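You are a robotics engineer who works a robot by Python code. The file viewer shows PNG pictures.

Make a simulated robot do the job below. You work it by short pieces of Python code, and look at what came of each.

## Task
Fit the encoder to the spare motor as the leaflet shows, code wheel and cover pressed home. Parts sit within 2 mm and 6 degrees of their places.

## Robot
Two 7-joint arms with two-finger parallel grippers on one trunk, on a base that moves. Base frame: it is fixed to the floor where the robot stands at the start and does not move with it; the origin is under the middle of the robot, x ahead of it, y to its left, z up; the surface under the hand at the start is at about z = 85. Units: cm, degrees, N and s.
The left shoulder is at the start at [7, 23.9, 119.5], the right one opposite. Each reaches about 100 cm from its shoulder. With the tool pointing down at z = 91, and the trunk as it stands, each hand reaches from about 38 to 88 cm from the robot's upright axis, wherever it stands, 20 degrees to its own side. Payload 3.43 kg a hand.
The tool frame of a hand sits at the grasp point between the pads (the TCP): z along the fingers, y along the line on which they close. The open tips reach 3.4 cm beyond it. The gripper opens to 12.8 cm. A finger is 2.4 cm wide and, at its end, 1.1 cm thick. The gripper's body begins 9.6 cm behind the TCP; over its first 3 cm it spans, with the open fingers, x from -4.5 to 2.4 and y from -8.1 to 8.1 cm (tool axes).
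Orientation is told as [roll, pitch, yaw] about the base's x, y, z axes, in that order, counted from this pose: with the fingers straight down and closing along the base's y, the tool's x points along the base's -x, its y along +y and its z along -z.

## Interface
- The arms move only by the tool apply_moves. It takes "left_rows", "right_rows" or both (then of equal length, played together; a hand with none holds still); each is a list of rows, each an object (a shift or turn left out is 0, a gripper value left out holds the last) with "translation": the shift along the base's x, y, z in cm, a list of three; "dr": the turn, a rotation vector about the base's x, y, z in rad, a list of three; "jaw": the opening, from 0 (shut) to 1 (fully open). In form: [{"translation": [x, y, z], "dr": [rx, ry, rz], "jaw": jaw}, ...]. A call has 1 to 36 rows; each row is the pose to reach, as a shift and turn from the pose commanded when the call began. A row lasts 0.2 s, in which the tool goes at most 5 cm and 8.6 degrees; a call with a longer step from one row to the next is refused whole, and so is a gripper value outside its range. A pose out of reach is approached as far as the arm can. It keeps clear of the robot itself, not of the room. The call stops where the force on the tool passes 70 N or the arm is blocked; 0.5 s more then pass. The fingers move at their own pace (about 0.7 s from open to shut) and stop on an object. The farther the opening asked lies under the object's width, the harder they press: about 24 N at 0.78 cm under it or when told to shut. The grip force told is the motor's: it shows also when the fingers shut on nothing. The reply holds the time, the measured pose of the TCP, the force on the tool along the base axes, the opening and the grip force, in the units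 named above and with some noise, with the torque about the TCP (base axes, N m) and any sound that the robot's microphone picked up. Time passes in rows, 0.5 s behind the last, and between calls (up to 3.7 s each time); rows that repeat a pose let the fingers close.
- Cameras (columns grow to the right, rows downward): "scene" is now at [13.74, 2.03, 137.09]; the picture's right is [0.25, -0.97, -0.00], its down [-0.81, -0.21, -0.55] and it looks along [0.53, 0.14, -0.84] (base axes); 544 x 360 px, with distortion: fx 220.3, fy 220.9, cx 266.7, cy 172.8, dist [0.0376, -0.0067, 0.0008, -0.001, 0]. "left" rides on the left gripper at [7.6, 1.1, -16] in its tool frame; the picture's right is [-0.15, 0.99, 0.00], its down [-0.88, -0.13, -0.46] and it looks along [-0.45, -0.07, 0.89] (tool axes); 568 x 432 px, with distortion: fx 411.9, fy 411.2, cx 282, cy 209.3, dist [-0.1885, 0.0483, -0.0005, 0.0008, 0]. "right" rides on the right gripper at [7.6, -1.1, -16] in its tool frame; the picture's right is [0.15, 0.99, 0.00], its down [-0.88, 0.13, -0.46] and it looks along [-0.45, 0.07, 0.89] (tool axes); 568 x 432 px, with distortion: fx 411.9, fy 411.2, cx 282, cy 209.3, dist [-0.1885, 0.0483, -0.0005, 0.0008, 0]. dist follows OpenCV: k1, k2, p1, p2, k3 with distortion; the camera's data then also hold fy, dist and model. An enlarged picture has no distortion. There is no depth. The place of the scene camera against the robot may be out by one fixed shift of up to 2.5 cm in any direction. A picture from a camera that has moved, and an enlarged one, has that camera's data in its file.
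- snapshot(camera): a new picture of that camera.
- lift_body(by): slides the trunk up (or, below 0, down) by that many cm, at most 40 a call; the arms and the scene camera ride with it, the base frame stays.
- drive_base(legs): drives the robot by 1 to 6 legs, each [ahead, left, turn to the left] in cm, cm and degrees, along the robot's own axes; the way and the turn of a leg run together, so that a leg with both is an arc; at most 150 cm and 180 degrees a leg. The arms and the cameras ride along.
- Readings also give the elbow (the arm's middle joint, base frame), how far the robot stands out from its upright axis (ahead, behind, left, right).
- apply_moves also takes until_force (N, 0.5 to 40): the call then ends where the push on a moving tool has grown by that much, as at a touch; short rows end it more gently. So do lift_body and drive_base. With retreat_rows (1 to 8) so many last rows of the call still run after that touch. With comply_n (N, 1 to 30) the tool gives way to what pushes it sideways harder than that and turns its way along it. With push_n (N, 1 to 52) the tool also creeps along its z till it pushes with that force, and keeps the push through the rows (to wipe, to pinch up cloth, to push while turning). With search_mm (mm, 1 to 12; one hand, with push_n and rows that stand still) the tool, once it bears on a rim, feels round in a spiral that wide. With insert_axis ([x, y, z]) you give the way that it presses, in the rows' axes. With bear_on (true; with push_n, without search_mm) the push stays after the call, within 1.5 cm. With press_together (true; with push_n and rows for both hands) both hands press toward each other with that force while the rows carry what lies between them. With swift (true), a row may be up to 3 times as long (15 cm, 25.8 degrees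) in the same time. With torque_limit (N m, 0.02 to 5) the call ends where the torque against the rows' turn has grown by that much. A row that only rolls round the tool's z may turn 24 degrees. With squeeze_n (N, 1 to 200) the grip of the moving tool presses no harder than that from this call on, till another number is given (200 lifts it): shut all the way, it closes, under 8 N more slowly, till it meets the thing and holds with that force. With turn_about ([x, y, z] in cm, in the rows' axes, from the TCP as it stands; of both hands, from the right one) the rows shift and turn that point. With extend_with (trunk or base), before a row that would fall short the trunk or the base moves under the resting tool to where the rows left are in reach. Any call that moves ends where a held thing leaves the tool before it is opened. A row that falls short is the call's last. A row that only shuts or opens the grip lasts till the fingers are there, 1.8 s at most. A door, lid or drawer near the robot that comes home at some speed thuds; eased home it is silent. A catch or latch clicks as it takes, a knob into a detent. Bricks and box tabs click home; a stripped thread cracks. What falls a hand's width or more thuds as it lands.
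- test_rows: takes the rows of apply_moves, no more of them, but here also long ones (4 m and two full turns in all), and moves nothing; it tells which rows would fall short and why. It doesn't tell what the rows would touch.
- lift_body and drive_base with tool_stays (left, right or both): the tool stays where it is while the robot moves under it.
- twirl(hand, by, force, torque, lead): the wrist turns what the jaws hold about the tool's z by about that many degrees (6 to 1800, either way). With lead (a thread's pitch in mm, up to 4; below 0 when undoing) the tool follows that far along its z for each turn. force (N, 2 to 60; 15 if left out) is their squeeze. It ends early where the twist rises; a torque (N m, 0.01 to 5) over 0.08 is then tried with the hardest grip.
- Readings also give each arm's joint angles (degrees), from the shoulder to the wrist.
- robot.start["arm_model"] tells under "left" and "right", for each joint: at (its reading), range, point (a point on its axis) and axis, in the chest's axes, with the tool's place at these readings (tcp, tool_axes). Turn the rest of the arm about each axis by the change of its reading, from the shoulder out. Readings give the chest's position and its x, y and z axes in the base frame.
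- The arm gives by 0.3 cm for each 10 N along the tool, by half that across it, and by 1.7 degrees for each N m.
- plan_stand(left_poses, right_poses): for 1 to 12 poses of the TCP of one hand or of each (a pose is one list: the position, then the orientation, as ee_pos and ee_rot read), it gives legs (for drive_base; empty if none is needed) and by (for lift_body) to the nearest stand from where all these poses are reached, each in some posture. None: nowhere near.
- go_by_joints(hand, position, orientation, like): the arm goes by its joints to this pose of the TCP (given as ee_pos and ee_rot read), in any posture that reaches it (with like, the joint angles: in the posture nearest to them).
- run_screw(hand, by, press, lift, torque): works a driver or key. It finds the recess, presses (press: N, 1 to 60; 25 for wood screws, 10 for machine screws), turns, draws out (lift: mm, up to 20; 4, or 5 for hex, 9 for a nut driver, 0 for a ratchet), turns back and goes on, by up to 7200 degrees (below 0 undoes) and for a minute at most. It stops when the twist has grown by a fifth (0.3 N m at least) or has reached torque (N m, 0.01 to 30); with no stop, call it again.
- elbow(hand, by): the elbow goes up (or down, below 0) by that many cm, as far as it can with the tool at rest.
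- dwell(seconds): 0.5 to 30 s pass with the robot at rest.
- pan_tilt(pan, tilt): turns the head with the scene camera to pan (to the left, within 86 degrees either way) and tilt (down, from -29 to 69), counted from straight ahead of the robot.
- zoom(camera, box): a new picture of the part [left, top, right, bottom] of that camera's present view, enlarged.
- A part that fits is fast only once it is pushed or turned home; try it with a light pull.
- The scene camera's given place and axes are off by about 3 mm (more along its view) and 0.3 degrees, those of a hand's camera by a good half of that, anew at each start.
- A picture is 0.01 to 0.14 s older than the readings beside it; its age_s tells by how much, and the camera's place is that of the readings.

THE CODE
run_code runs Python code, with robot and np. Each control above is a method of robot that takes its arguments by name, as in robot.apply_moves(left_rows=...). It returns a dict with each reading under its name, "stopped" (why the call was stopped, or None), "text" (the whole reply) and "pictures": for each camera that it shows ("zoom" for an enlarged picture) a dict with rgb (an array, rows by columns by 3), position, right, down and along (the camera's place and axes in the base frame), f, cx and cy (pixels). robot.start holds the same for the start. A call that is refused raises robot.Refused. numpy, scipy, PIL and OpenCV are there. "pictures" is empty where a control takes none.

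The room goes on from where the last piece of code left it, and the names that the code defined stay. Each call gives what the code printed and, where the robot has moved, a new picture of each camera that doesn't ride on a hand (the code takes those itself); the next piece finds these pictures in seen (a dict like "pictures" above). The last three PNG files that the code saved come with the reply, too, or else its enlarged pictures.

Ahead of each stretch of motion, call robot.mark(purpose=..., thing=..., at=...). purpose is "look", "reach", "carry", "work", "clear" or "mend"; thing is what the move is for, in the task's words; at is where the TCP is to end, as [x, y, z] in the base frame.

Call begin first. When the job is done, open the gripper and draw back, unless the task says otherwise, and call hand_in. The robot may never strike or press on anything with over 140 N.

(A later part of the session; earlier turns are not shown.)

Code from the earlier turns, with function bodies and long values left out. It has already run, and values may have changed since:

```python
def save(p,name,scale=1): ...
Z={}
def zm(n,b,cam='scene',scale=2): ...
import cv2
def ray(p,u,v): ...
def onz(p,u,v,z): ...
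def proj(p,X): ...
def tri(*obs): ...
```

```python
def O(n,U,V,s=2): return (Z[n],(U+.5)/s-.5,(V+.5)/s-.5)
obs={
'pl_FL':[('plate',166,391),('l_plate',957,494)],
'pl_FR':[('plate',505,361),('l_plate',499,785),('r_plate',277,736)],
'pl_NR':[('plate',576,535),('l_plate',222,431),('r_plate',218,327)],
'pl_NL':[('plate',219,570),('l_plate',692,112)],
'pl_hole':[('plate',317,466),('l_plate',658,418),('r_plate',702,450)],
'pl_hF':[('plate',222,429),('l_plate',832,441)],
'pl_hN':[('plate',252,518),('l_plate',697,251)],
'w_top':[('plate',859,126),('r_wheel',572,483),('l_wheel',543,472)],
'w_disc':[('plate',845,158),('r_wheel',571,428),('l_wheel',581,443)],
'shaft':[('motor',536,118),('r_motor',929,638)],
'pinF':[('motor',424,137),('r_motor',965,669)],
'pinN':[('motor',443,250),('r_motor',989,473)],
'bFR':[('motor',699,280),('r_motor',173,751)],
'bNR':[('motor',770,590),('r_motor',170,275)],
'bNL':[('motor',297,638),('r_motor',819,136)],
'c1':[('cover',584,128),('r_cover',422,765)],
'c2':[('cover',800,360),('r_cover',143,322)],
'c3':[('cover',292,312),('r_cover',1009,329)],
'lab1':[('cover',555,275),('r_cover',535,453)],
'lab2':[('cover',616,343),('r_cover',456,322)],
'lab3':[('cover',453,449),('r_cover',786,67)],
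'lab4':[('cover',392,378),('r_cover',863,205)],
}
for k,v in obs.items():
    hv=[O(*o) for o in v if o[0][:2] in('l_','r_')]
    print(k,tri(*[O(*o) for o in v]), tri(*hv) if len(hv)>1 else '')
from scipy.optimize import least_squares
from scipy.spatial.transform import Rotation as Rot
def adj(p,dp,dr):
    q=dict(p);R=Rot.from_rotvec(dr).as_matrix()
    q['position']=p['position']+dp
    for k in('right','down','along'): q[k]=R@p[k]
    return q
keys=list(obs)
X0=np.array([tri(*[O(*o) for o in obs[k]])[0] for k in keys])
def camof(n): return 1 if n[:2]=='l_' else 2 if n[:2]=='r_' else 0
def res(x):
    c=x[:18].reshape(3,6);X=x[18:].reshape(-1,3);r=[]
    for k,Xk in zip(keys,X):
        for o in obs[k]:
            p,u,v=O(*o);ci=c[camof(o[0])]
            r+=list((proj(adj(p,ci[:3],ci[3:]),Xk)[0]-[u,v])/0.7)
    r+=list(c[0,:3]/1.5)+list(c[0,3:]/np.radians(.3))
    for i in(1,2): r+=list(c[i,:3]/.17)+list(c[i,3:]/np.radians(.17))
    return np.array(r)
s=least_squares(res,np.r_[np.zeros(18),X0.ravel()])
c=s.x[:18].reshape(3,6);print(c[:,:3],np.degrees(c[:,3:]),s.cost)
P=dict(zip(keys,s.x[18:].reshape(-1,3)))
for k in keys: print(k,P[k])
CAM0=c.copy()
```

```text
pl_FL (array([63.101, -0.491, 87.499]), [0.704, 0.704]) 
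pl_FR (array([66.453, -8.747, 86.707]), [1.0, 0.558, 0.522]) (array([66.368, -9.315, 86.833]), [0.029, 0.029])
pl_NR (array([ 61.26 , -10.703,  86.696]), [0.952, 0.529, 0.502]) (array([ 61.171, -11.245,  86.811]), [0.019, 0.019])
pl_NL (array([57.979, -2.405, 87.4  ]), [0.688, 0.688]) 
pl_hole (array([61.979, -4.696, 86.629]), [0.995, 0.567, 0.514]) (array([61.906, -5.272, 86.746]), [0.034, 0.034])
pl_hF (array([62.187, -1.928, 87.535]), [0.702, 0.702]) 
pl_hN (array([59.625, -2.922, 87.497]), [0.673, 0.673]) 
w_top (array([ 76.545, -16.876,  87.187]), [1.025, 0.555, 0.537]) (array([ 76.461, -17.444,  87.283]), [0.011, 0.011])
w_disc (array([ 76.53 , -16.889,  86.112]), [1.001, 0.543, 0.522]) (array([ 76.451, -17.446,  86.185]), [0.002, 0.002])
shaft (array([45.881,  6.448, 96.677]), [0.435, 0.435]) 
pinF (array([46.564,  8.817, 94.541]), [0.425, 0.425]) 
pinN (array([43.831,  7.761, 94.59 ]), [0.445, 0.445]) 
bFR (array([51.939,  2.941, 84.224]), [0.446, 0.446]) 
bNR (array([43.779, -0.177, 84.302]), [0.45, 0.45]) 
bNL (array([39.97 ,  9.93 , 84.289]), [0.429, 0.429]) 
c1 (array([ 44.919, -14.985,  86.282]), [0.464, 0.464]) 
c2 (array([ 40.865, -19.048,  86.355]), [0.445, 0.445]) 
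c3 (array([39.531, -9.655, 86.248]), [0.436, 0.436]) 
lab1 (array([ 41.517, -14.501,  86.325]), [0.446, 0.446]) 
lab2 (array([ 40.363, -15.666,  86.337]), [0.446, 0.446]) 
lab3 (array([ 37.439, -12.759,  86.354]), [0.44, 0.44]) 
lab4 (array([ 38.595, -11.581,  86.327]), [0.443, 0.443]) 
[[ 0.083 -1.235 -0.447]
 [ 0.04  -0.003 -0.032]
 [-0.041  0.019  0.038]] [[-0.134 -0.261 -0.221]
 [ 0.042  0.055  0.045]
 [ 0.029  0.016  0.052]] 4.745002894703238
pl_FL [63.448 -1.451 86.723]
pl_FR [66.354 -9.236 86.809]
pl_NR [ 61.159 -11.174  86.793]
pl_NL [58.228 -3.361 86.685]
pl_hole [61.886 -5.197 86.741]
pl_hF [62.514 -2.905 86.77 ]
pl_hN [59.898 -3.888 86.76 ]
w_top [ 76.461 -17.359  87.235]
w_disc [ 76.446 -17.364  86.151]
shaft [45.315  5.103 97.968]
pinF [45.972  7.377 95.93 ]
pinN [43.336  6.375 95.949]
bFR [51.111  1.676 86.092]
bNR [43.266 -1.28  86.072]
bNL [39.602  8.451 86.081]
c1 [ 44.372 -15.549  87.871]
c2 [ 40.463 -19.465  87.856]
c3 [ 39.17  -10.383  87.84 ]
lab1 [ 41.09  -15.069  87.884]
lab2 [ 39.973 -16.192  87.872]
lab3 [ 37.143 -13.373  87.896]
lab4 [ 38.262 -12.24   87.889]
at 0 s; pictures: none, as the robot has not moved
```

```python
def fix(p,i): return adj(p,CAM0[i,:3],CAM0[i,3:])
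def OF(n,U,V,s=2):
    p,u,v=O(n,U,V,s); 
    i=1 if n.startswith(('l_','left')) else 2 if n.startswith(('r_','right')) else 0
    return fix(p,i),u,v
print('leaf TR',tri(OF('leaf',493,20,1),OF('left0',232,247,1.5)))
TR=tri(OF('leaf',493,20,1),OF('left0',232,247,1.5))[0]
print('leaf TL',onz(*OF('leaf',37,47,1),TR[2]))
print('leaf BL',onz(*OF('leaf',138,344,1),85.1),'BR',onz(*OF('right0',706,241,1.5),85.1))
def zabove(o,xy):
    p,u,v=o; c,r=ray(p,u,v); t=np.dot(np.array(xy[:2])-c[:2],r[:2])/np.dot(r[:2],r[:2]); X=c+t*r
    return X[2], np.linalg.norm(X[:2]-xy[:2])
print('cover bottom',zabove(OF('cover',252,373),P['c3']), zabove(OF('r_cover',119,314),P['c2']))
c4=onz(*OF('cover',500,562),87.87);print(c4,zabove(OF('cover',451,613),c4))
print('plate bottom',zabove(OF('plate',217,584),P['pl_NL']),zabove(OF('l_plate',973,486),P['pl_FL']),zabove(OF('r_plate',211,306),P['pl_NR']))
print('shaft base',zabove(OF('motor',529,200),P['shaft']),zabove(OF('r_motor',815,596),P['shaft']))
eL=np.array([.352,-.936,0]);eA=np.array([.936,.352,0])
def loc(X,o): d=X-o; return np.array([d@eL,d@eA,X[2]])
for nm,uv in dict(a=(533,175),b=(597,132),c=(257,363),d=(318,321),e=(868,634),f=(928,596),g=(597,804),h=(655,765)).items():
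    print('block',nm,loc(onz(*OF('l_plate',*uv),86.2),P['pl_hole']))
for k in ['pl_FL','pl_FR','pl_NR','pl_NL','pl_hF','pl_hN']: print(k,loc(P[k],P['pl_hole']))
for nm,uv in dict(a=(342,470),b=(355,488),c=(486,374),d=(481,651),e=(494,668),f=(636,576),g=(496,367),h=(644,572),i=(657,563)).items():
    print('rail',nm,loc(onz(*OF('l_plate',*uv),87.15),P['pl_hole']))
for uv in [(373,205),(684,205)]: print('motor rim',loc(onz(*OF('motor',*uv),95.3),P['shaft']))
print('pinhole d',np.linalg.norm(onz(*OF('l_plate',676,251),86.75)-onz(*OF('l_plate',718,251),86.75)))
print('hole d',np.linalg.norm(onz(*OF('r_plate',642,455),86.75)-onz(*OF('r_plate',762,445),86.75)))
print('pin d',np.linalg.norm(onz(*OF('motor',430,262),95.5)-onz(*OF('motor',456,262),95.5)),'shaft d',np.linalg.norm(onz(*OF('motor',517,160),96.6)-onz(*OF('motor',548,162),96.6)))
print('disc d',np.linalg.norm(onz(*OF('r_wheel',399,428),86.15)-onz(*OF('r_wheel',743,428),86.15)),'hub d',np.linalg.norm(onz(*OF('r_wheel',517,478),87.1)-onz(*OF('r_wheel',628,478),87.1)))
for nm,uv in dict(a=(484,475),b=(622,466),c=(645,342)).items(): print('sens',nm,onz(*OF('sens',*uv),85.05))
```

```text
leaf TR (array([ 68.045,   9.183, 111.442]), [0.065, 0.065])
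leaf TL [ 52.969  48.077 111.442]
leaf BL [39.278 43.464 85.1  ] BR [54.051  4.159 85.1  ]
cover bottom (np.float64(84.97940562171411), np.float64(0.005912286752862905)) (np.float64(84.98090979878337), np.float64(0.024514219425182462))
[ 35.231 -14.268  87.87 ] (np.float64(85.13634858248523), np.float64(0.0053153243479810465))
plate bottom (np.float64(86.2022847574216), np.float64(0.041914206989336115)) (np.float64(86.08776787877682), np.float64(0.009359800758825726)) (np.float64(86.21240081849909), np.float64(0.012904898297523146))
shaft base (np.float64(95.43512416577289), np.float64(0.013963702104553322)) (np.float64(95.49944235664111), np.float64(0.054808490310631224))
block a [-0.394 -3.289 86.2  ]
block b [-1.518 -3.28  86.2  ]
block c [ 4.602 -3.302 86.2  ]
block d [ 3.475 -3.303 86.2  ]
block e [-0.392  3.647 86.2  ]
block f [-1.481  3.648 86.2  ]
block g [ 4.635  3.622 86.2  ]
block h [ 3.517  3.599 86.2  ]
pl_FL [-2.957  2.781 86.723]
pl_FR [ 5.353  2.761 86.809]
pl_NR [ 5.339 -2.784 86.793]
pl_NL [-3.006 -2.777 86.685]
pl_hF [-1.925  1.395 86.77 ]
pl_hN [-1.926 -1.399 86.76 ]
rail a [ 4.062 -1.544 87.15 ]
rail b [ 4.074 -1.278 87.15 ]
rail c [ 1.462 -1.534 87.15 ]
rail d [ 4.082  1.23  87.15 ]
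rail e [ 4.084  1.496 87.15 ]
rail f [ 1.486  1.501 87.15 ]
rail g [ 1.281 -1.536 87.15 ]
rail h [ 1.352  1.513 87.15 ]
rail i [ 1.111  1.508 87.15 ]
motor rim [-3.03   0.321 95.3  ]
motor rim [ 3.048 -0.366 95.3  ]
pinhole d 0.5675929992619295
hole d 1.3925418728800623
pin d 0.5013638969968451 shaft d 0.59754994335985
disc d 4.385368529036839 hub d 1.3962895634887982
sens a [23.225 29.102 85.05 ]
sens b [23.991 26.736 85.05 ]
sens c [26.234 27.436 85.05 ]
at 0 s; pictures: none, as the robot has not moved
```

```python
R0=np.diag([-1.,1,-1])
def Rof(rpy): return Rot.from_euler('xyz',rpy,degrees=True)
S=dict(robot.start)
CMD={h:[np.array(S[h+'_ee_pos'],float),Rof(S[h+'_ee_rot'])] for h in('left','right')}
def mkrows(h,way,jaw=None,step=4.0,dstep=7.0,nmin=2,ease=True,start=None,n=None):
    """way: list of (pos,rpy); rounded path through them"""
    p0,r0=start or CMD[h]
    ps=[p0]+[np.array(w[0],float) for w in way]; 
    e0=r0.as_euler('xyz',degrees=True)
    es=[np.array(w[1],float) for w in way]
    e0[2]+=360*np.round((es[0][2]-e0[2])/360) if abs(es[0][2]-e0[2])>200 else 0
    es=[e0]+es
    Q=np.c_[np.array(ps),np.array(es)]
    for _ in range(3):
        if len(Q)>2:
            N=[Q[0]]
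            for i in range(1,len(Q)-1):
                a=Q[i-1]-Q[i];b=Q[i+1]-Q[i]
                N+=[Q[i]+a*min(.25,3/max(np.linalg.norm(a[:3]),1e-6)),Q[i]+b*min(.25,3/max(np.linalg.norm(b[:3]),1e-6))]
            Q=np.array(N+[Q[-1]])
    d=np.maximum(np.linalg.norm(np.diff(Q[:,:3],axis=0),axis=1)/step,np.linalg.norm(np.diff(Q[:,3:],axis=0),axis=1)/dstep)+1e-9
    cum=np.r_[0,np.cumsum(d)]
    L=cum[-1]
    if n is None: n=max(nmin,int(np.ceil(L+(2 if ease else 0))))
    w=np.ones(n)
    if ease and n>3: w[0]=w[-1]=.35; w[1]=w[-2]=.75
    t=np.cumsum(w)/w.sum()*L
    rows=[]
    for i,ti in enumerate(t):
        q=np.array([np.interp(ti,cum,Q[:,k]) for k in range(6)])
        row={'translation':[float(x) for x in q[:3]-p0],'dr':[float(x) for x in (Rof(q[3:])*r0.inv()).as_rotvec()]}
        if jaw is not None: row['jaw']=float(jaw)
        rows.append(row)
    return rows
def T(h,way,**k):
    p0,r0=CMD[h]; rows=[]
    r=robot.test_rows(**{h+'_rows':mkrows(h,way,step=12,dstep=25,ease=False)}); print(h,way[-1],'\n  ',r['text'])
gp=P['pl_hole']+eL*1.6
mp=P['shaft']+eL*1.6
for yaw in(-69.4,110.6):
    T('right',[([gp[0],gp[1],100],[0,0,yaw]),([gp[0],gp[1],89.6],[0,0,yaw]),([gp[0],gp[1],103],[0,0,yaw]),([mp[0],mp[1],103],[0,0,yaw]),([mp[0],mp[1],98.8],[0,0,yaw])])
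    T('right',[([76.45,-17.4,100],[0,0,yaw]),([76.45,-17.4,89.6],[0,0,yaw])])
for yaw in(-72,108,-162,18):
    T('left',[([40,28,120],[0,0,yaw/2]),([24.5,28.5,100],[0,0,yaw]),([24.5,28.5,90.5],[0,0,yaw])])
```

```text
right ([np.float64(45.87789325018069), np.float64(3.6052026559578874), 98.8], [0, 0, -69.4]) 
   every row is in reach
right ([76.45, -17.4, 89.6], [0, 0, -69.4]) 
   every row is in reach
right ([np.float64(45.87789325018069), np.float64(3.6052026559578874), 98.8], [0, 0, 110.6]) 
   right hand would fall short: row 4, 5, 6, 7, 8 (row 4: joint 6, 7 at its end (1 is at the shoulder); short by 6.5 cm and 23.0 degrees; another posture of the arm reaches the last pose; with extend_with the robot looks for a place from which the rows are in reach)
right ([76.45, -17.4, 89.6], [0, 0, 110.6]) 
   right hand would fall short: row 3, 4, 5, 6 (row 3: joint 7 at its end (1 is at the shoulder); short by 3.0 cm and 9.0 degrees; another posture of the arm reaches the last pose; with extend_with the robot looks for a place from which the rows are in reach)
left ([24.5, 28.5, 90.5], [0, 0, -72]) 
   left hand would fall short: row 4, 5, 6 (row 4: joint 4 at its end (1 is at the shoulder); short by 3.4 cm and 5.0 degrees; the last pose is in reach with the trunk moved by 20.0 cm; with extend_with the robot looks for a place from which the rows are in reach)
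left ([24.5, 28.5, 90.5], [0, 0, 108]) 
   left hand would fall short: row 4, 5, 6 (row 4: joint 4 at its end (1 is at the shoulder); short by 3.2 cm and 7.0 degrees; the last pose is in reach with the trunk moved by 20.0 cm; with extend_with the robot looks for a place from which the rows are in reach)
left ([24.5, 28.5, 90.5], [0, 0, -162]) 
   left hand would fall short: row 6, 7, 8 (row 6: joint 4 at its end (1 is at the shoulder); short by 5.7 cm and 18.0 degrees; the last pose is in reach with the trunk moved by 20.0 cm; with extend_with the robot looks for a place from which the rows are in reach)
left ([24.5, 28.5, 90.5], [0, 0, 18]) 
   left hand would fall short: row 4, 5, 6 (row 4: joint 4 at its end (1 is at the shoulder); short by 3.4 cm and 1.0 degrees; the last pose is in reach with the trunk moved by 20.0 cm; with extend_with the robot looks for a place from which the rows are in reach)
at 0 s; pictures: scene
```

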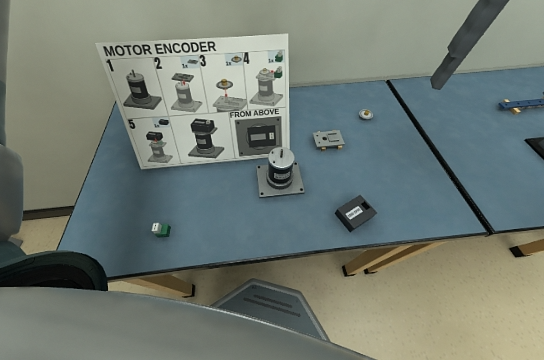

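```python
LOG=[]
def upd(r):
    for k,v in r.items():
        if k not in('pictures','text'): S[k]=v
def show(r,h):
    print('t',r.get('clock'),'stopped',r['stopped'],'|',h,r[h+'_ee_pos'],r[h+'_ee_rot'],'F',r[h+'_ft_force'],'T',r[h+'_ft_torque'],'gap',r[h+'_finger_gap'],'grip',r[h+'_grip_force'],'J',r[h+'_joint angles'])
    extra=[l for l in r['text'].split('\n') if not any(l.startswith(k) for k in('left_','right_','clock','trunk','robot x','stands','chest','head'))]
    print('  ',' | '.join(extra))
def run(h,rows,**k):
    r=robot.apply_moves(**{h+'_rows':rows},**k); upd(r); LOG.append(r)
    if r['stopped'] is None and not any(x in k for x in('push_n','comply_n')):
        CMD[h]=[CMD[h][0]+np.array(rows[-1].get('translation',[0,0,0])),Rot.from_rotvec(rows[-1].get('dr',[0,0,0]))*CMD[h][1]]
    else:
        CMD[h]=[np.array(r[h+'_ee_pos'],float),Rof(r[h+'_ee_rot'])]
    show(r,h); return r
def go(h,way,jaw=None,kw={},**k): return run(h,mkrows(h,way,jaw=jaw,**k),**kw)
def toolpose(h,r=None):
    r=r or S
    return np.array(r[h+'_ee_pos'],float),Rof(r[h+'_ee_rot']).as_matrix()@R0
def zm(n,b,cam='scene',scale=2):
    r=robot.zoom(camera=cam,box=b); p=r['pictures']['zoom']; Z[n]=p; save(p,n+'.png',scale)
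    if cam!='scene': p['tool']=toolpose(cam); p['gap']=S[cam+'_finger_gap']
    return p
def snap(n,cam,scale=2):
    r=robot.snapshot(camera=cam); p=r['pictures'][cam]; Z[n]=p; save(p,n+'.png',scale)
    if cam!='scene': p['tool']=toolpose(cam); p['gap']=S[cam+'_finger_gap']
    return p
zm('r_tipA0',[110,110,205,182],'right');zm('r_tipB0',[370,155,465,227],'right')
zm('l_tipA0',[100,155,195,227],'left');zm('l_tipB0',[380,115,475,187],'left')
gp=P['pl_hole']+eL*1.6
robot.mark(purpose='reach',thing='encoder base plate',at=[float(gp[0]),float(gp[1]),89.7])
r=go('right',[([gp[0]-1.5,gp[1]-1.5,103],[0,0,-62]),([gp[0],gp[1],95],[0,0,-69.4])],jaw=0.6)
print(r['text'])
snap('r_1','right')
```

```text
t 3.8 stopped None | right [62.44, -6.54, 94.95] [0.1, -0.1, -69.2] F [0.8, -0.8, -0.2] T [0.0, -0.03, 0.03] gap 7.7 grip 0.0 J [93.0, 22.5, -95.4, 93.7, -87.9, 85.5, -39.7]
   right joints allow a turn about the tool's z of: [210.0, -130.0]
clock: 3.8
left_ee_pos: [65.64, 19.72, 125.96]
left_ee_rot: [0.0, 0.1, 0.1]
left_ft_force: [-0.6, -0.6, -1.0]
left_ft_torque: [-0.03, 0.04, -0.03]
left_finger_gap: 12.82
left_grip_force: 0.2
left_joint angles: [112.0, 27.6, -79.1, 73.0, 103.7, -115.3, 50.4]
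left_elbow: [43.06, 40.8, 135.13]
right_ee_pos: [62.44, -6.54, 94.95]
right_ee_rot: [0.1, -0.1, -69.2]
right_ft_force: [0.8, -0.8, -0.2]
right_ft_torque: [0.0, -0.03, 0.03]
right_finger_gap: 7.7
right_grip_force: 0.0
right_joint angles: [93.0, 22.5, -95.4, 93.7, -87.9, 85.5, -39.7]
right_elbow: [47.9, -37.02, 121.15]
right joints allow a turn about the tool's z of: [210.0, -130.0]
trunk travel left (down, up): [-67.5, 26.5]
robot x, y, heading: [0.12, -0.39, -0.1]
stands out: [71.4, 29.9, 49.1, 44.3]
chest position: [0.52, -0.14, 119.59]
chest axes: [[1.0, 0.0, -0.0048], [0.0, 1.0, -0.0004], [0.0048, 0.0004, 1.0]]
head pan, tilt: [14.3, 56.7]
at 4 s; pictures: scene, l_tipA0.png, l_tipB0.png, r_1.png
```

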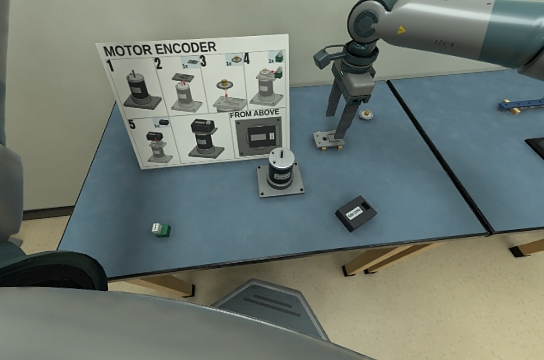

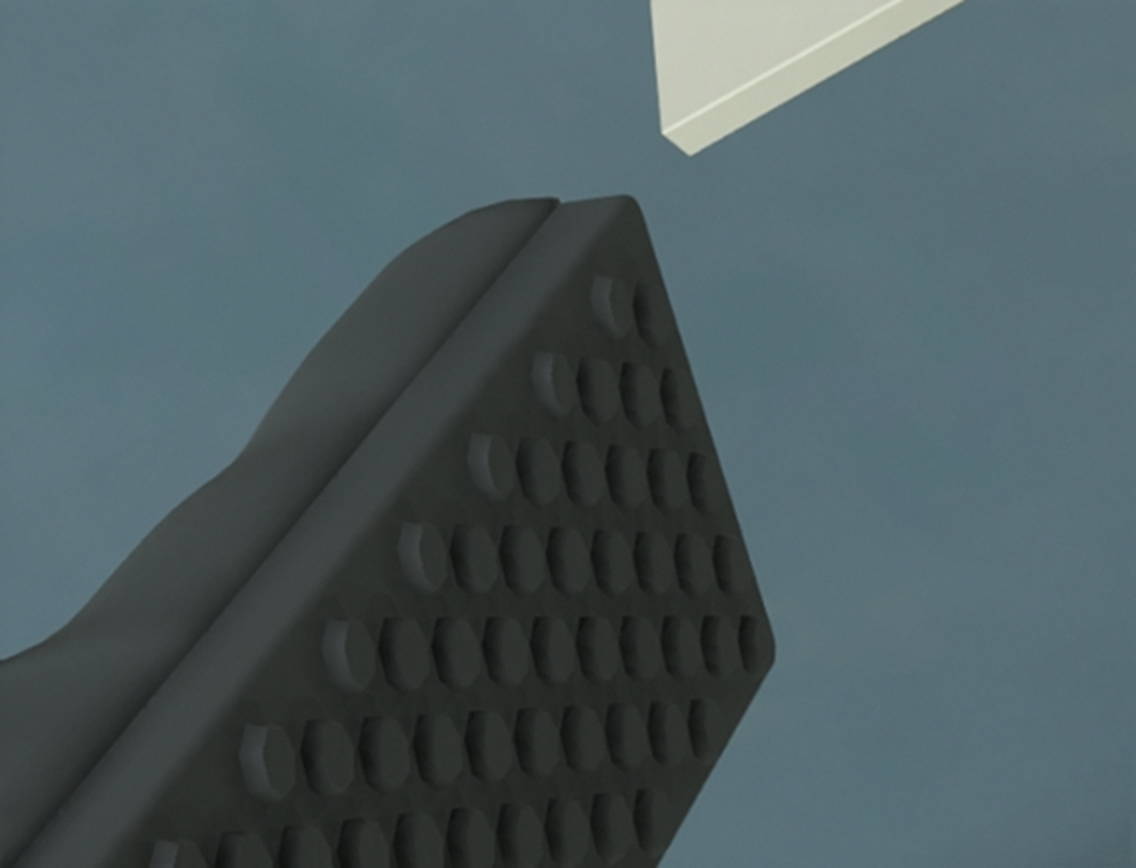

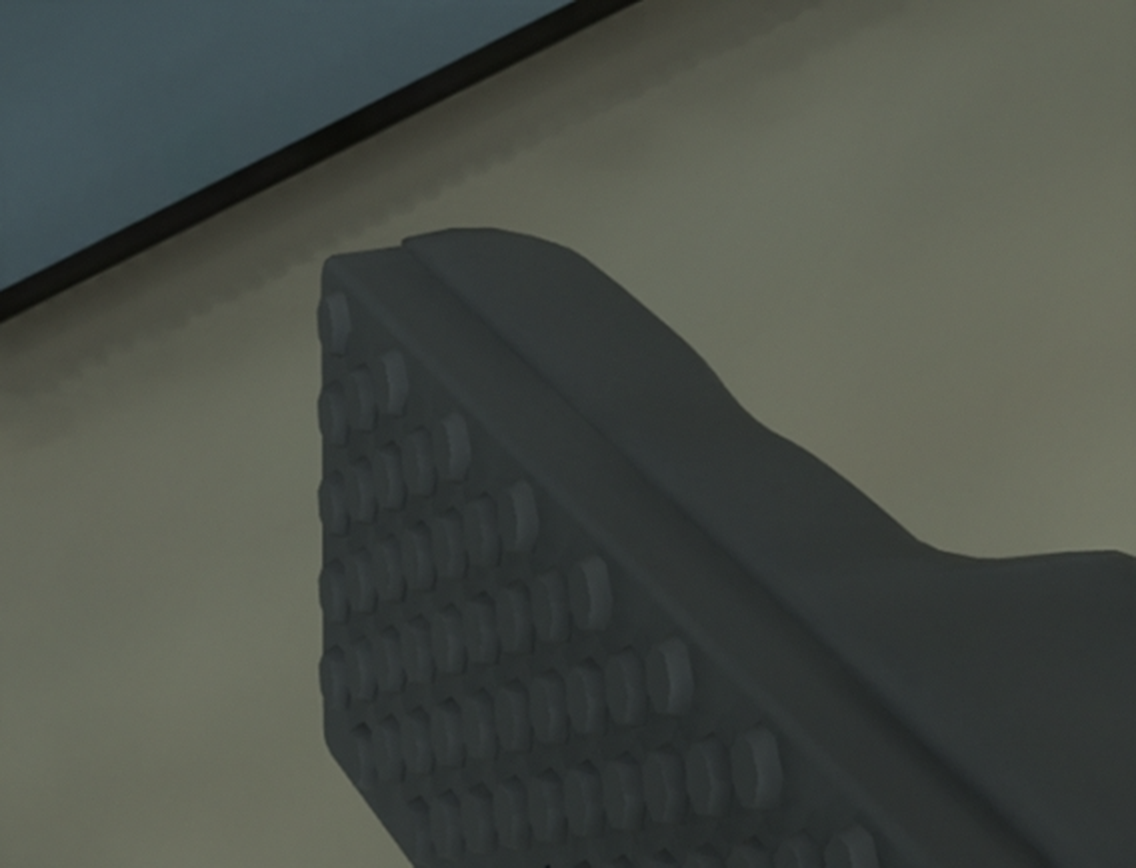

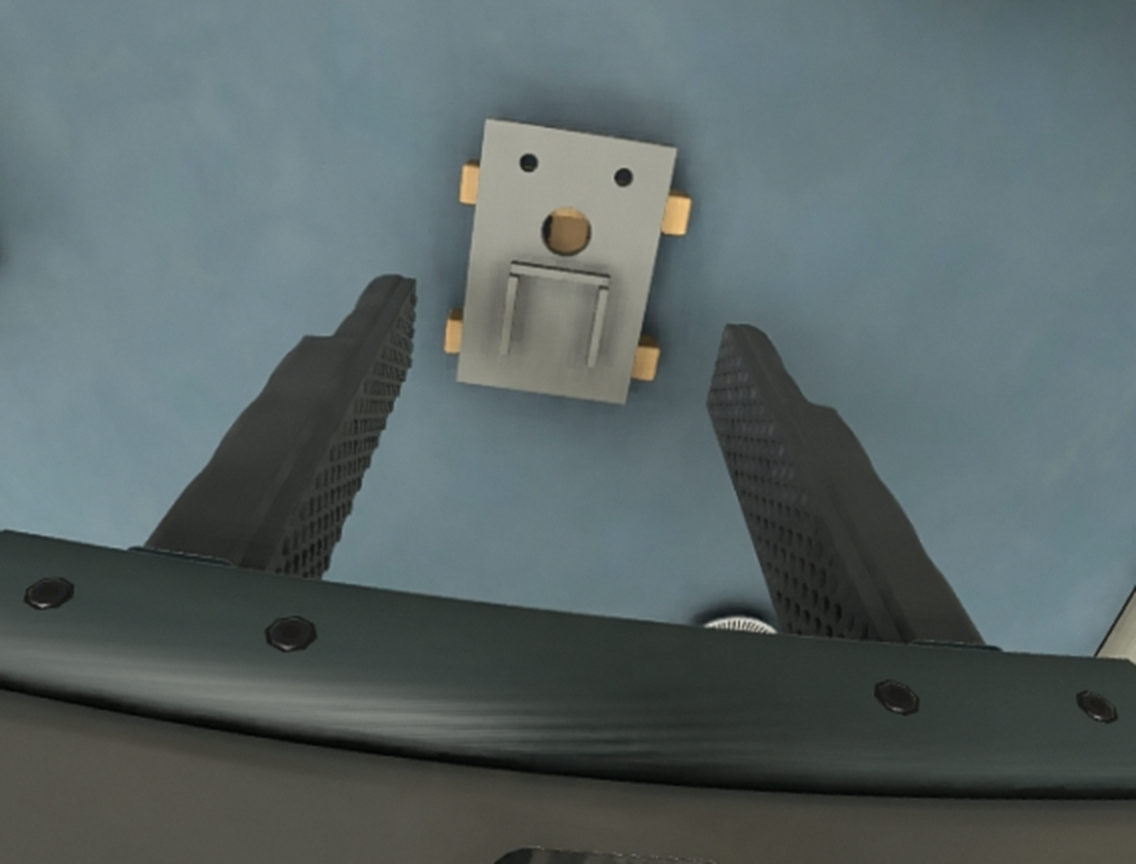

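```python
print(CMD['right'][0])
zm('r_plate1',[185,50,385,210],'right');zm('r_tipA1',[160,120,255,192],'right');zm('r_tipB1',[320,148,415,220],'right')
```

```text
[62.449 -6.695 95.   ]
at 4 s; pictures: r_plate1.png, r_tipA1.png, r_tipB1.png
```

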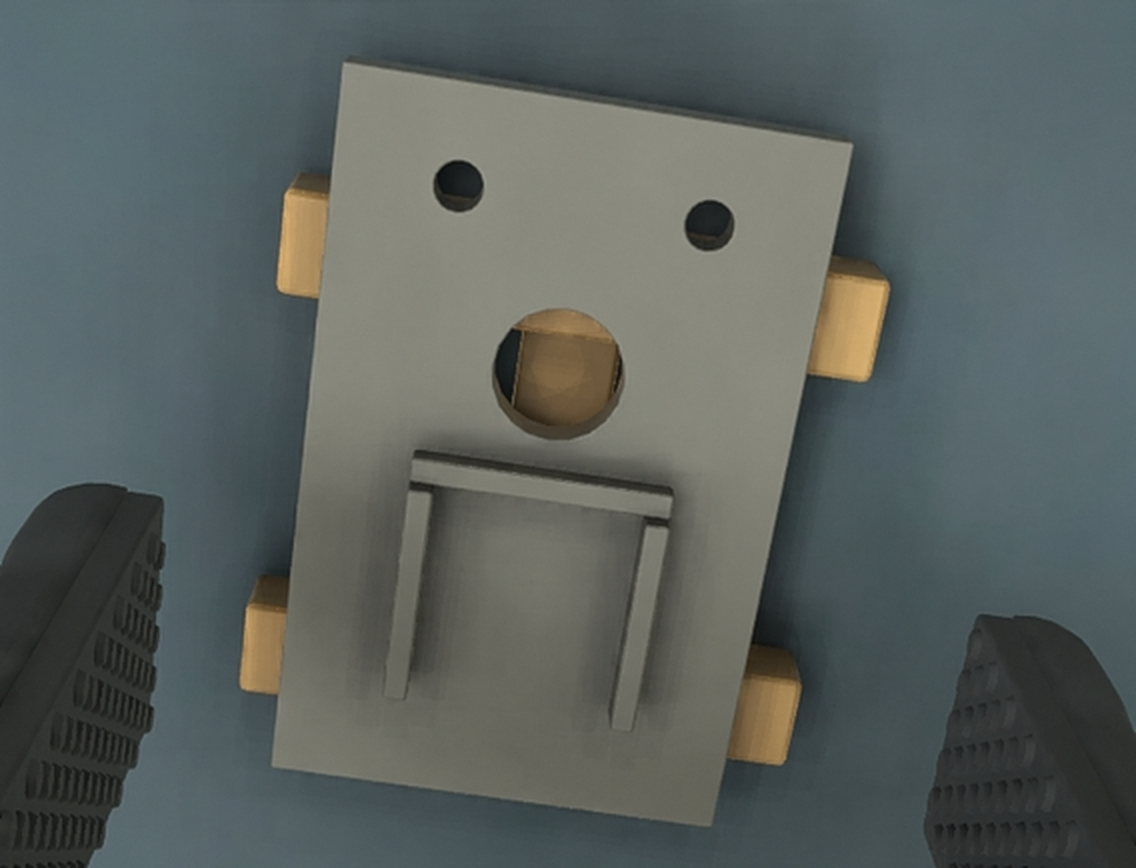

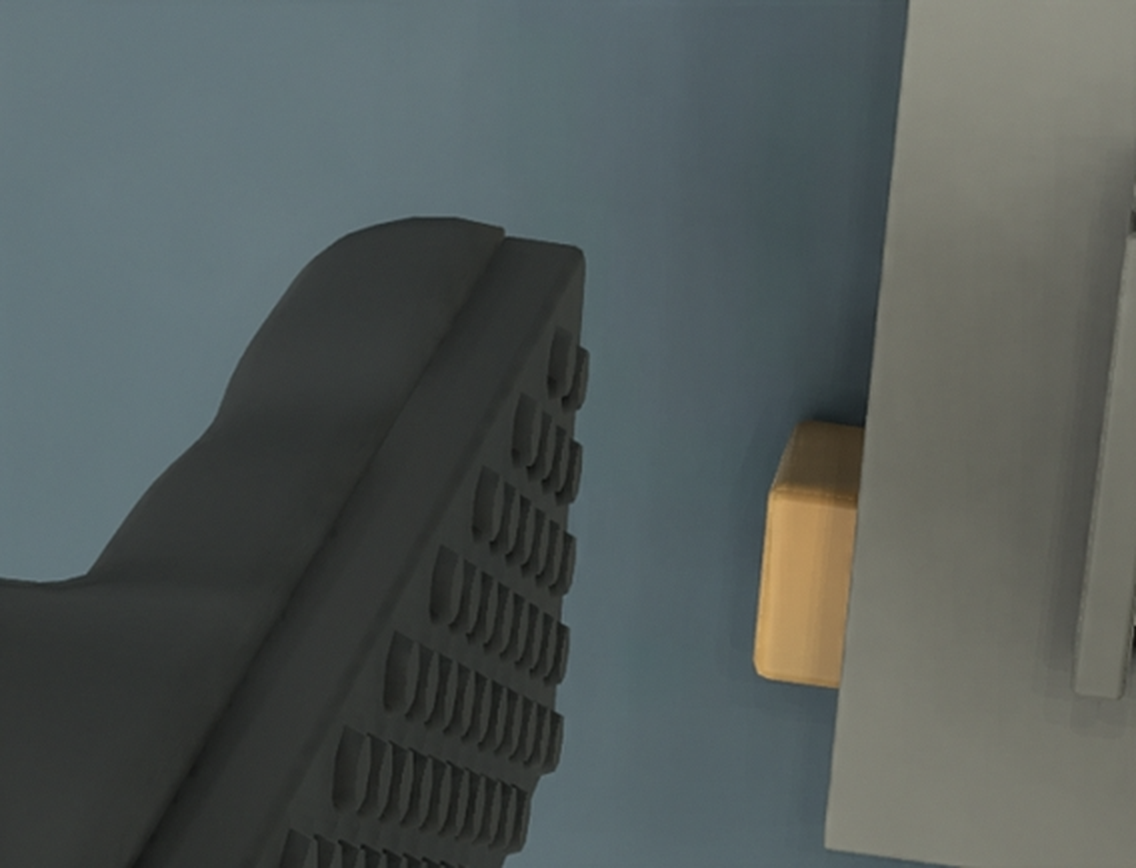

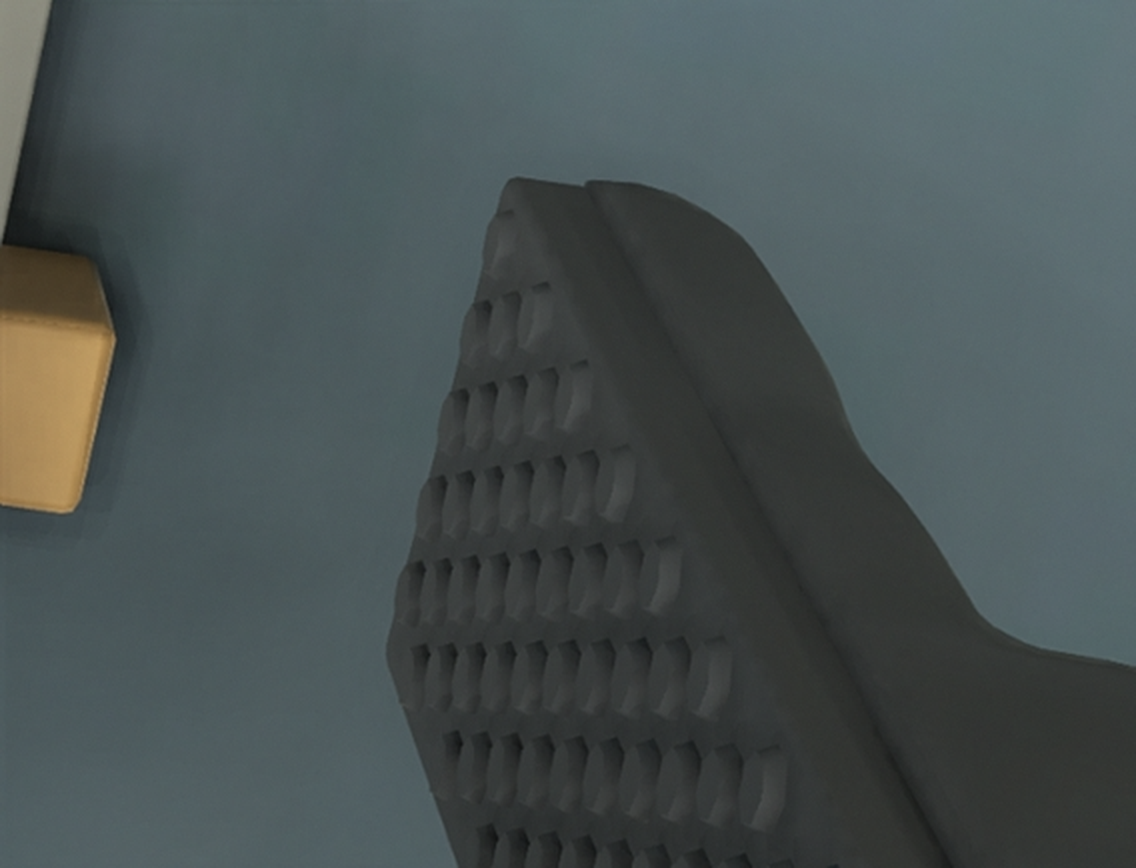

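View /workdir/runs/start0/r_tipA0.png

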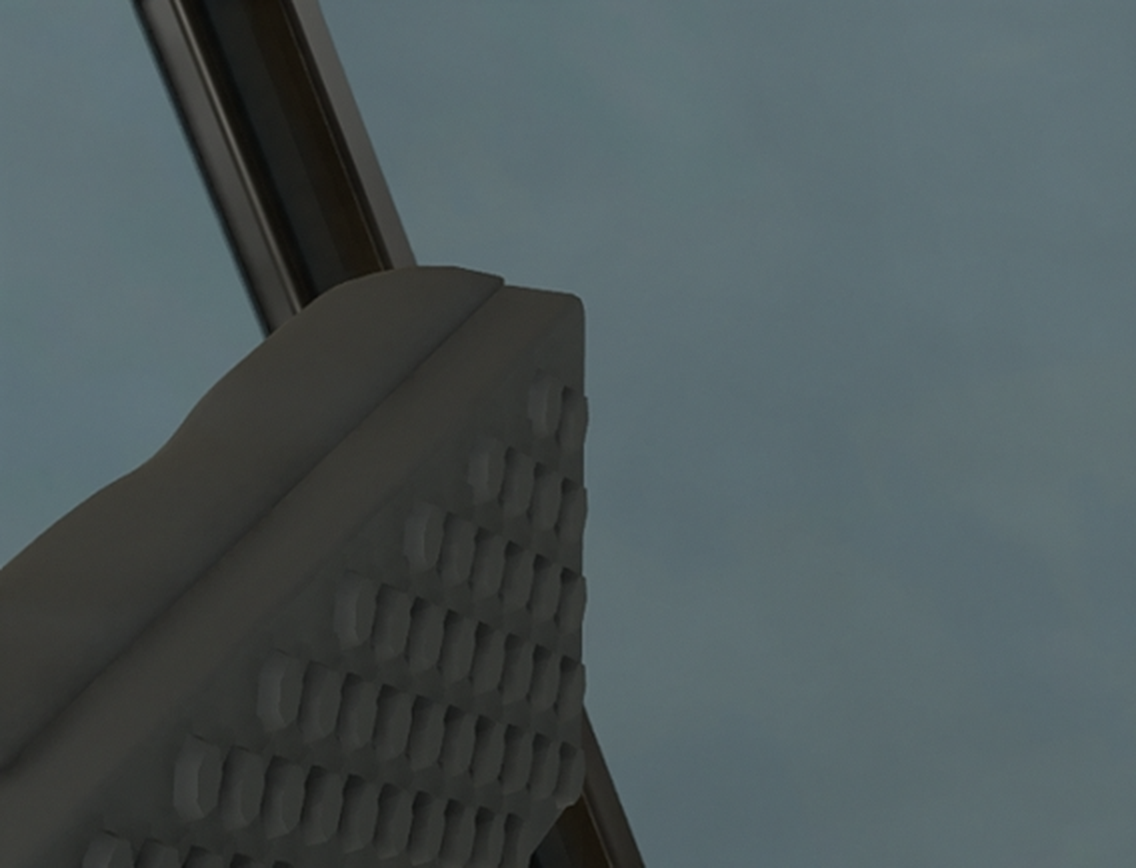

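View /workdir/runs/start0/r_tipB0.png

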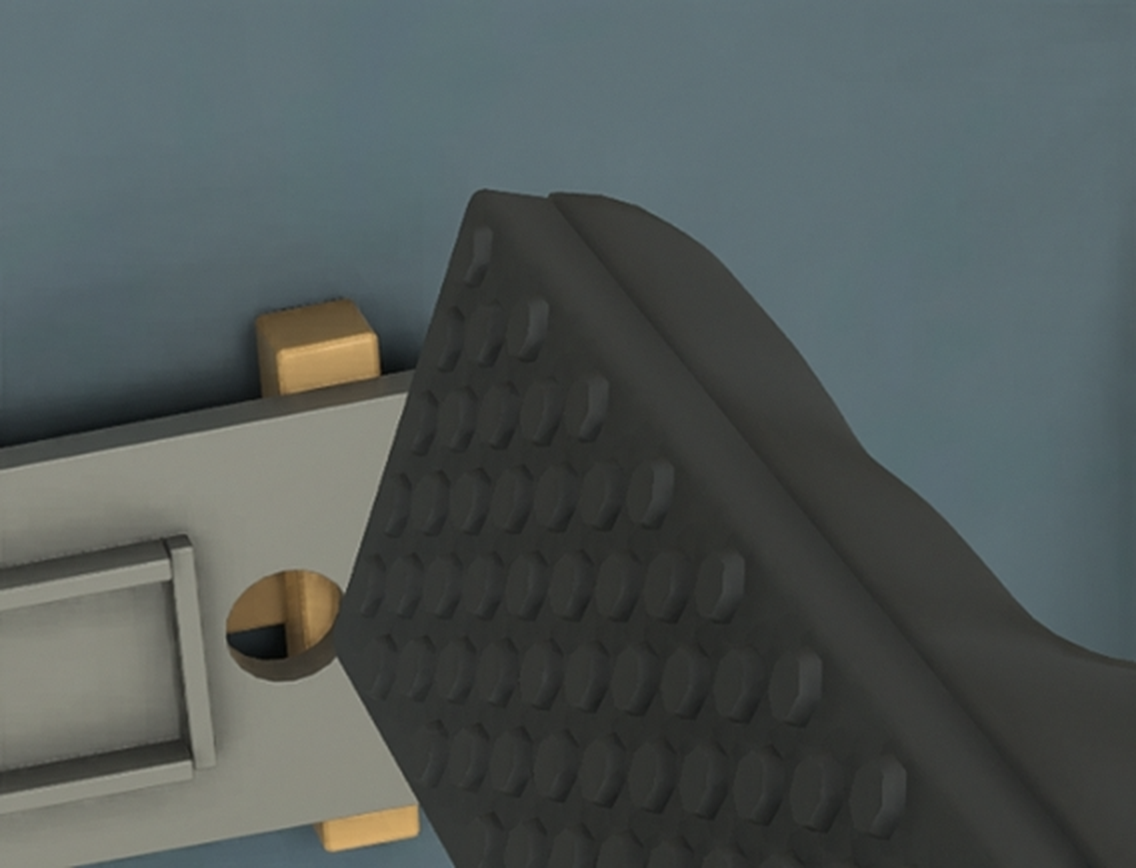

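```python
st=robot.start
for n in['r_tipA0','r_tipB0']: Z[n]['tool']=toolpose('right',st)
def intool(p):
    t,R=p['tool']; q=dict(p); q['position']=R.T@(p['position']-t)
    for k in('right','down','along'): q[k]=R.T@p[k]
    return q
def OT(n,U,V,s=2):
    p,u,v=O(n,U,V,s); return intool(p),u,v
for n in ['r_tipA0','r_tipA1']:
    q=intool(Z[n]);print(q['position'],q['right'],q['down'],q['along'],Z[n]['gap'])
def fitfinger(ob):
    def f(x):
        r=[]
        for n,U,V,sg in ob:
            p,u,v=OT(n,U,V); r+=list(proj(p,[x[0],sg*(Z[n]['gap']/2+x[2])+x[3],x[1]])[0]-[u,v])
        return r
    s=least_squares(f,[1,3.4,0,0]);print('x,z,delta,yoff',s.x,np.round(s.fun,1))
fitfinger([('r_tipA0',504,283,-1),('r_tipB0',549,196,1),('r_tipA1',504,234,-1),('r_tipB1',586,185,1)])
fitfinger([('r_tipA0',584,295,-1),('r_tipB0',474,188,1),('r_tipA1',584,247,-1),('r_tipB1',508,177,1)])
for n,U,V in[('r_tipB0',335,640),('r_tipB1',386,650)]:
    print(onz(*OT(n,U,V),3.4))
pts=dict(pl_NL=(343,63),pl_FL=(852,144),pl_FR=(711,826),pl_NR=(272,767),pl_hole=(558.5,373.5),pl_hN=(459,186),pl_hF=(709.5,225))
for k,uv in pts.items():
    obs[k].append(('r_plate1',*uv))
    print(k,onz(*O('r_plate1',*uv),86.8),P[k])
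```

```text
[  7.51  -1.28 -16.01] [0.147 0.989 0.001] [-0.88   0.131 -0.456] [-0.451  0.067  0.89 ] 12.81
[  7.499  -0.975 -16.015] [0.146 0.989 0.001] [-0.881  0.13  -0.456] [-0.451  0.066  0.89 ] 7.7
x,z,delta,yoff [0.909 3.563 0.443 0.077] [ 18.6   3.1  16.    1.8 -18.3  -1.8 -15.   -2.9]
x,z,delta,yoff [0.88  3.621 0.113 0.079] [ 18.4   3.7  15.9   1.4 -18.2  -1.6 -14.7  -3.4]
[-1.368  6.376  3.4  ]
[-1.356  4.107  3.4  ]
pl_NL [58.292 -3.411 86.8  ] [58.228 -3.361 86.685]
pl_FL [63.464 -1.465 86.8  ] [63.448 -1.451 86.723]
pl_FR [66.384 -9.241 86.8  ] [66.354 -9.236 86.809]
pl_NR [ 61.216 -11.195  86.8  ] [ 61.159 -11.174  86.793]
pl_hole [61.915 -5.189 86.8  ] [61.886 -5.197 86.741]
pl_hN [59.963 -3.925 86.8  ] [59.898 -3.888 86.76 ]
pl_hF [62.561 -2.947 86.8  ] [62.514 -2.905 86.77 ]
at 4 s; pictures: none, as the robot has not moved
```

```python
for n in['r_1','r_plate1','r_tipA1','r_tipB1','r_tipA0','r_tipB0','r_motor','right0']: print(n,Z[n]['position'],Z[n]['along'])
for i in range(3):
    r=robot.snapshot(camera='right'); print(r.keys(), r['pictures']['right']['position'])
r=robot.test_rows(right_rows=[{'translation':[0,0,0]}]); print(r.keys()); print(r['text'])
print(seen.keys(), seen['scene']['position'])
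```

```text
r_1 [ 58.83   0.14 110.95] [ 0.224 -0.399 -0.889]
r_plate1 [ 58.83   0.14 110.95] [ 0.224 -0.399 -0.889]
r_tipA1 [ 58.83   0.14 110.95] [ 0.224 -0.399 -0.889]
r_tipB1 [ 58.83   0.14 110.95] [ 0.224 -0.399 -0.889]
r_tipA0 [ 39.45 -24.1  136.14] [ 0.451  0.067 -0.89 ]
r_tipB0 [ 39.45 -24.1  136.14] [ 0.451  0.067 -0.89 ]
r_motor [ 39.45 -24.1  136.14] [ 0.451  0.067 -0.89 ]
right0 [ 39.45 -24.1  136.14] [ 0.451  0.067 -0.89 ]
dict_keys(['stopped', 'text', 'taken', 'pictures']) [ 58.83   0.14 110.95]
dict_keys(['stopped', 'text', 'taken', 'pictures']) [ 58.83   0.14 110.95]
dict_keys(['stopped', 'text', 'taken', 'pictures']) [ 58.83   0.14 110.95]
dict_keys(['stopped', 'text', 'every row is in reach', 'pictures'])
every row is in reach
dict_keys(['scene']) [ 13.81   2.12 137.14]
at 4 s; pictures: scene
```

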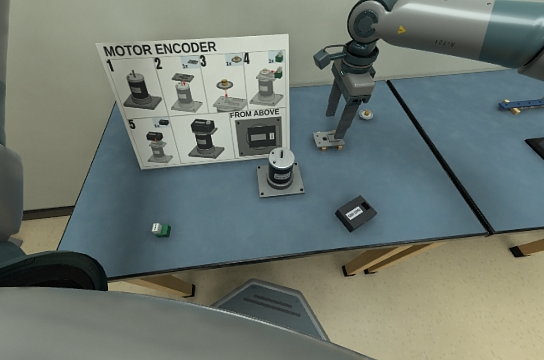

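```python
def orth(M):
    u,s,vt=np.linalg.svd(M);return u@vt
def camR(p): return orth(np.array([p['right'],p['down'],p['along']]).T)
CT={}
Ms=[ (Rof(st['right_ee_rot']).as_matrix()@R0).T@camR(Z['right0']), (Rof(S['right_ee_rot']).as_matrix()@R0).T@camR(Z['r_1'])]
print(Ms)
CT['right']=(np.array([7.6,-1.1,-16.]),orth(sum(Ms)))
Ml=(Rof(st['left_ee_rot']).as_matrix()@R0).T@camR(Z['left0']);print(Ml)
CT['left']=(np.array([7.6,1.1,-16.]),Ml)
def tool_from_cam(p,h):
    c,M=CT[h];R=camR(p)@M.T; return p['position']-R@c,R
def rpy(R): return Rot.from_matrix(R@R0).as_euler('xyz',degrees=True)
def now(h):
    p=robot.snapshot(camera=h)['pictures'][h]; return tool_from_cam(p,h)
def zm(n,b,cam='scene',scale=2):
    r=robot.zoom(camera=cam,box=b); p=r['pictures']['zoom']; Z[n]=p; save(p,n+'.png',scale)
    if cam!='scene': p['tool']=tool_from_cam(p,cam); p['gap']=S[cam+'_finger_gap']
    return p
def snap(n,cam,scale=2):
    r=robot.snapshot(camera=cam); p=r['pictures'][cam]; Z[n]=p; save(p,n+'.png',scale)
    if cam!='scene': p['tool']=tool_from_cam(p,cam); p['gap']=S[cam+'_finger_gap']
    return p
for n in Z:
    if n.startswith(('r_','right')): Z[n]['tool']=tool_from_cam(Z[n],'right')
    if n.startswith(('l_','left')): Z[n]['tool']=tool_from_cam(Z[n],'left')
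t,R=now('right');print(t,rpy(R))
fitfinger([('r_tipA0',504,283,-1),('r_tipB0',549,196,1),('r_tipA1',504,234,-1),('r_tipB1',586,185,1)])
fitfinger([('r_tipA0',584,295,-1),('r_tipB0',474,188,1),('r_tipA1',584,247,-1),('r_tipB1',508,177,1)])
for n,U,V in[('r_tipB0',335,640),('r_tipB1',386,650)]:
    print(onz(*OT(n,U,V),3.5))
for k,uv in pts.items():
    print(k,R.T@(onz(*O('r_plate1',*uv),86.8)-t))
```

```text
[array([[ 0.147, -0.88 , -0.451],
       [ 0.989,  0.131,  0.067],
       [ 0.001, -0.456,  0.89 ]]), array([[ 0.146, -0.881, -0.451],
       [ 0.989,  0.13 ,  0.066],
       [ 0.001, -0.456,  0.89 ]])]
[[-0.148 -0.88  -0.45 ]
 [ 0.989 -0.132 -0.067]
 [-0.001 -0.455  0.89 ]]
[62.588 -6.586 94.962] [  0.101  -0.078 -69.226]
x,z,delta,yoff [1.045 3.455 0.407 0.091] [-0.1  0.9  0.2 -0.7 -0.1  0.4  0.  -0.7]
x,z,delta,yoff [1.02  3.504 0.077 0.092] [-0.2  1.5  0.1 -1.  -0.1  0.6  0.2 -1.2]
[-1.314  6.587  3.5  ]
[-1.3    4.008  3.5  ]
pl_NL [ 4.504 -2.906  8.151]
pl_FL [4.489 2.621 8.161]
pl_FR [-3.817  2.593  8.172]
pl_NR [-3.812 -2.933  8.162]
pl_hole [ 1.556 -0.148  8.16 ]
pl_hN [ 3.431 -1.525  8.155]
pl_hF [3.423 1.251 8.16 ]
at 4 s; pictures: none, as the robot has not moved
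```

```python
def tocmd(h,pos,e,cur=None):
    """target given in camera-derived (true) terms -> commanded terms"""
    t,R=cur or now(h)
    ec=CMD[h][1].as_euler('xyz',degrees=True); de=(ec-rpy(R)+180)%360-180
    return (np.array(pos,float)+CMD[h][0]-t, np.array(e,float)+de)
def rep(h):
    t,R=now(h);print('now',h,t,rpy(R),'cmd',CMD[h][0],CMD[h][1].as_euler('xyz',degrees=True));return t,R
t,R=now('right')
tg=t+R@np.array([0.38,-0.24,0]);tg[2]=89.65
a=tocmd('right',[tg[0],tg[1],92.5],[0,0,-69.42]);b=tocmd('right',tg,[0,0,-69.42])
print(tg)
robot.mark(purpose='reach',thing='encoder base plate',at=[float(x) for x in tg])
r=go('right',[a,b],jaw=0.55,step=1.5,kw=dict(until_force=6))
rep('right')
zm('r_plate2',[170,55,410,255],'right'); zm('s_plate2',[290,105,375,161])
```

```text
[62.229 -6.316 89.65 ]
t 6.5 stopped None | right [62.12, -6.28, 89.69] [-0.1, -0.1, -69.7] F [0.9, -0.5, -0.5] T [0.0, 0.0, -0.01] gap 7.1 grip 0.1 J [88.8, 22.0, -97.4, 93.6, -91.9, 82.3, -38.4]
   right joints allow a turn about the tool's z of: [210.0, -130.0]
now right [61.953 -6.359 89.63 ] [  0.014   0.002 -69.774] cmd [62.09  -6.425 89.688] [ -0.101   0.078 -69.594]
at 6 s; pictures: scene, r_plate2.png, s_plate2.png
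```

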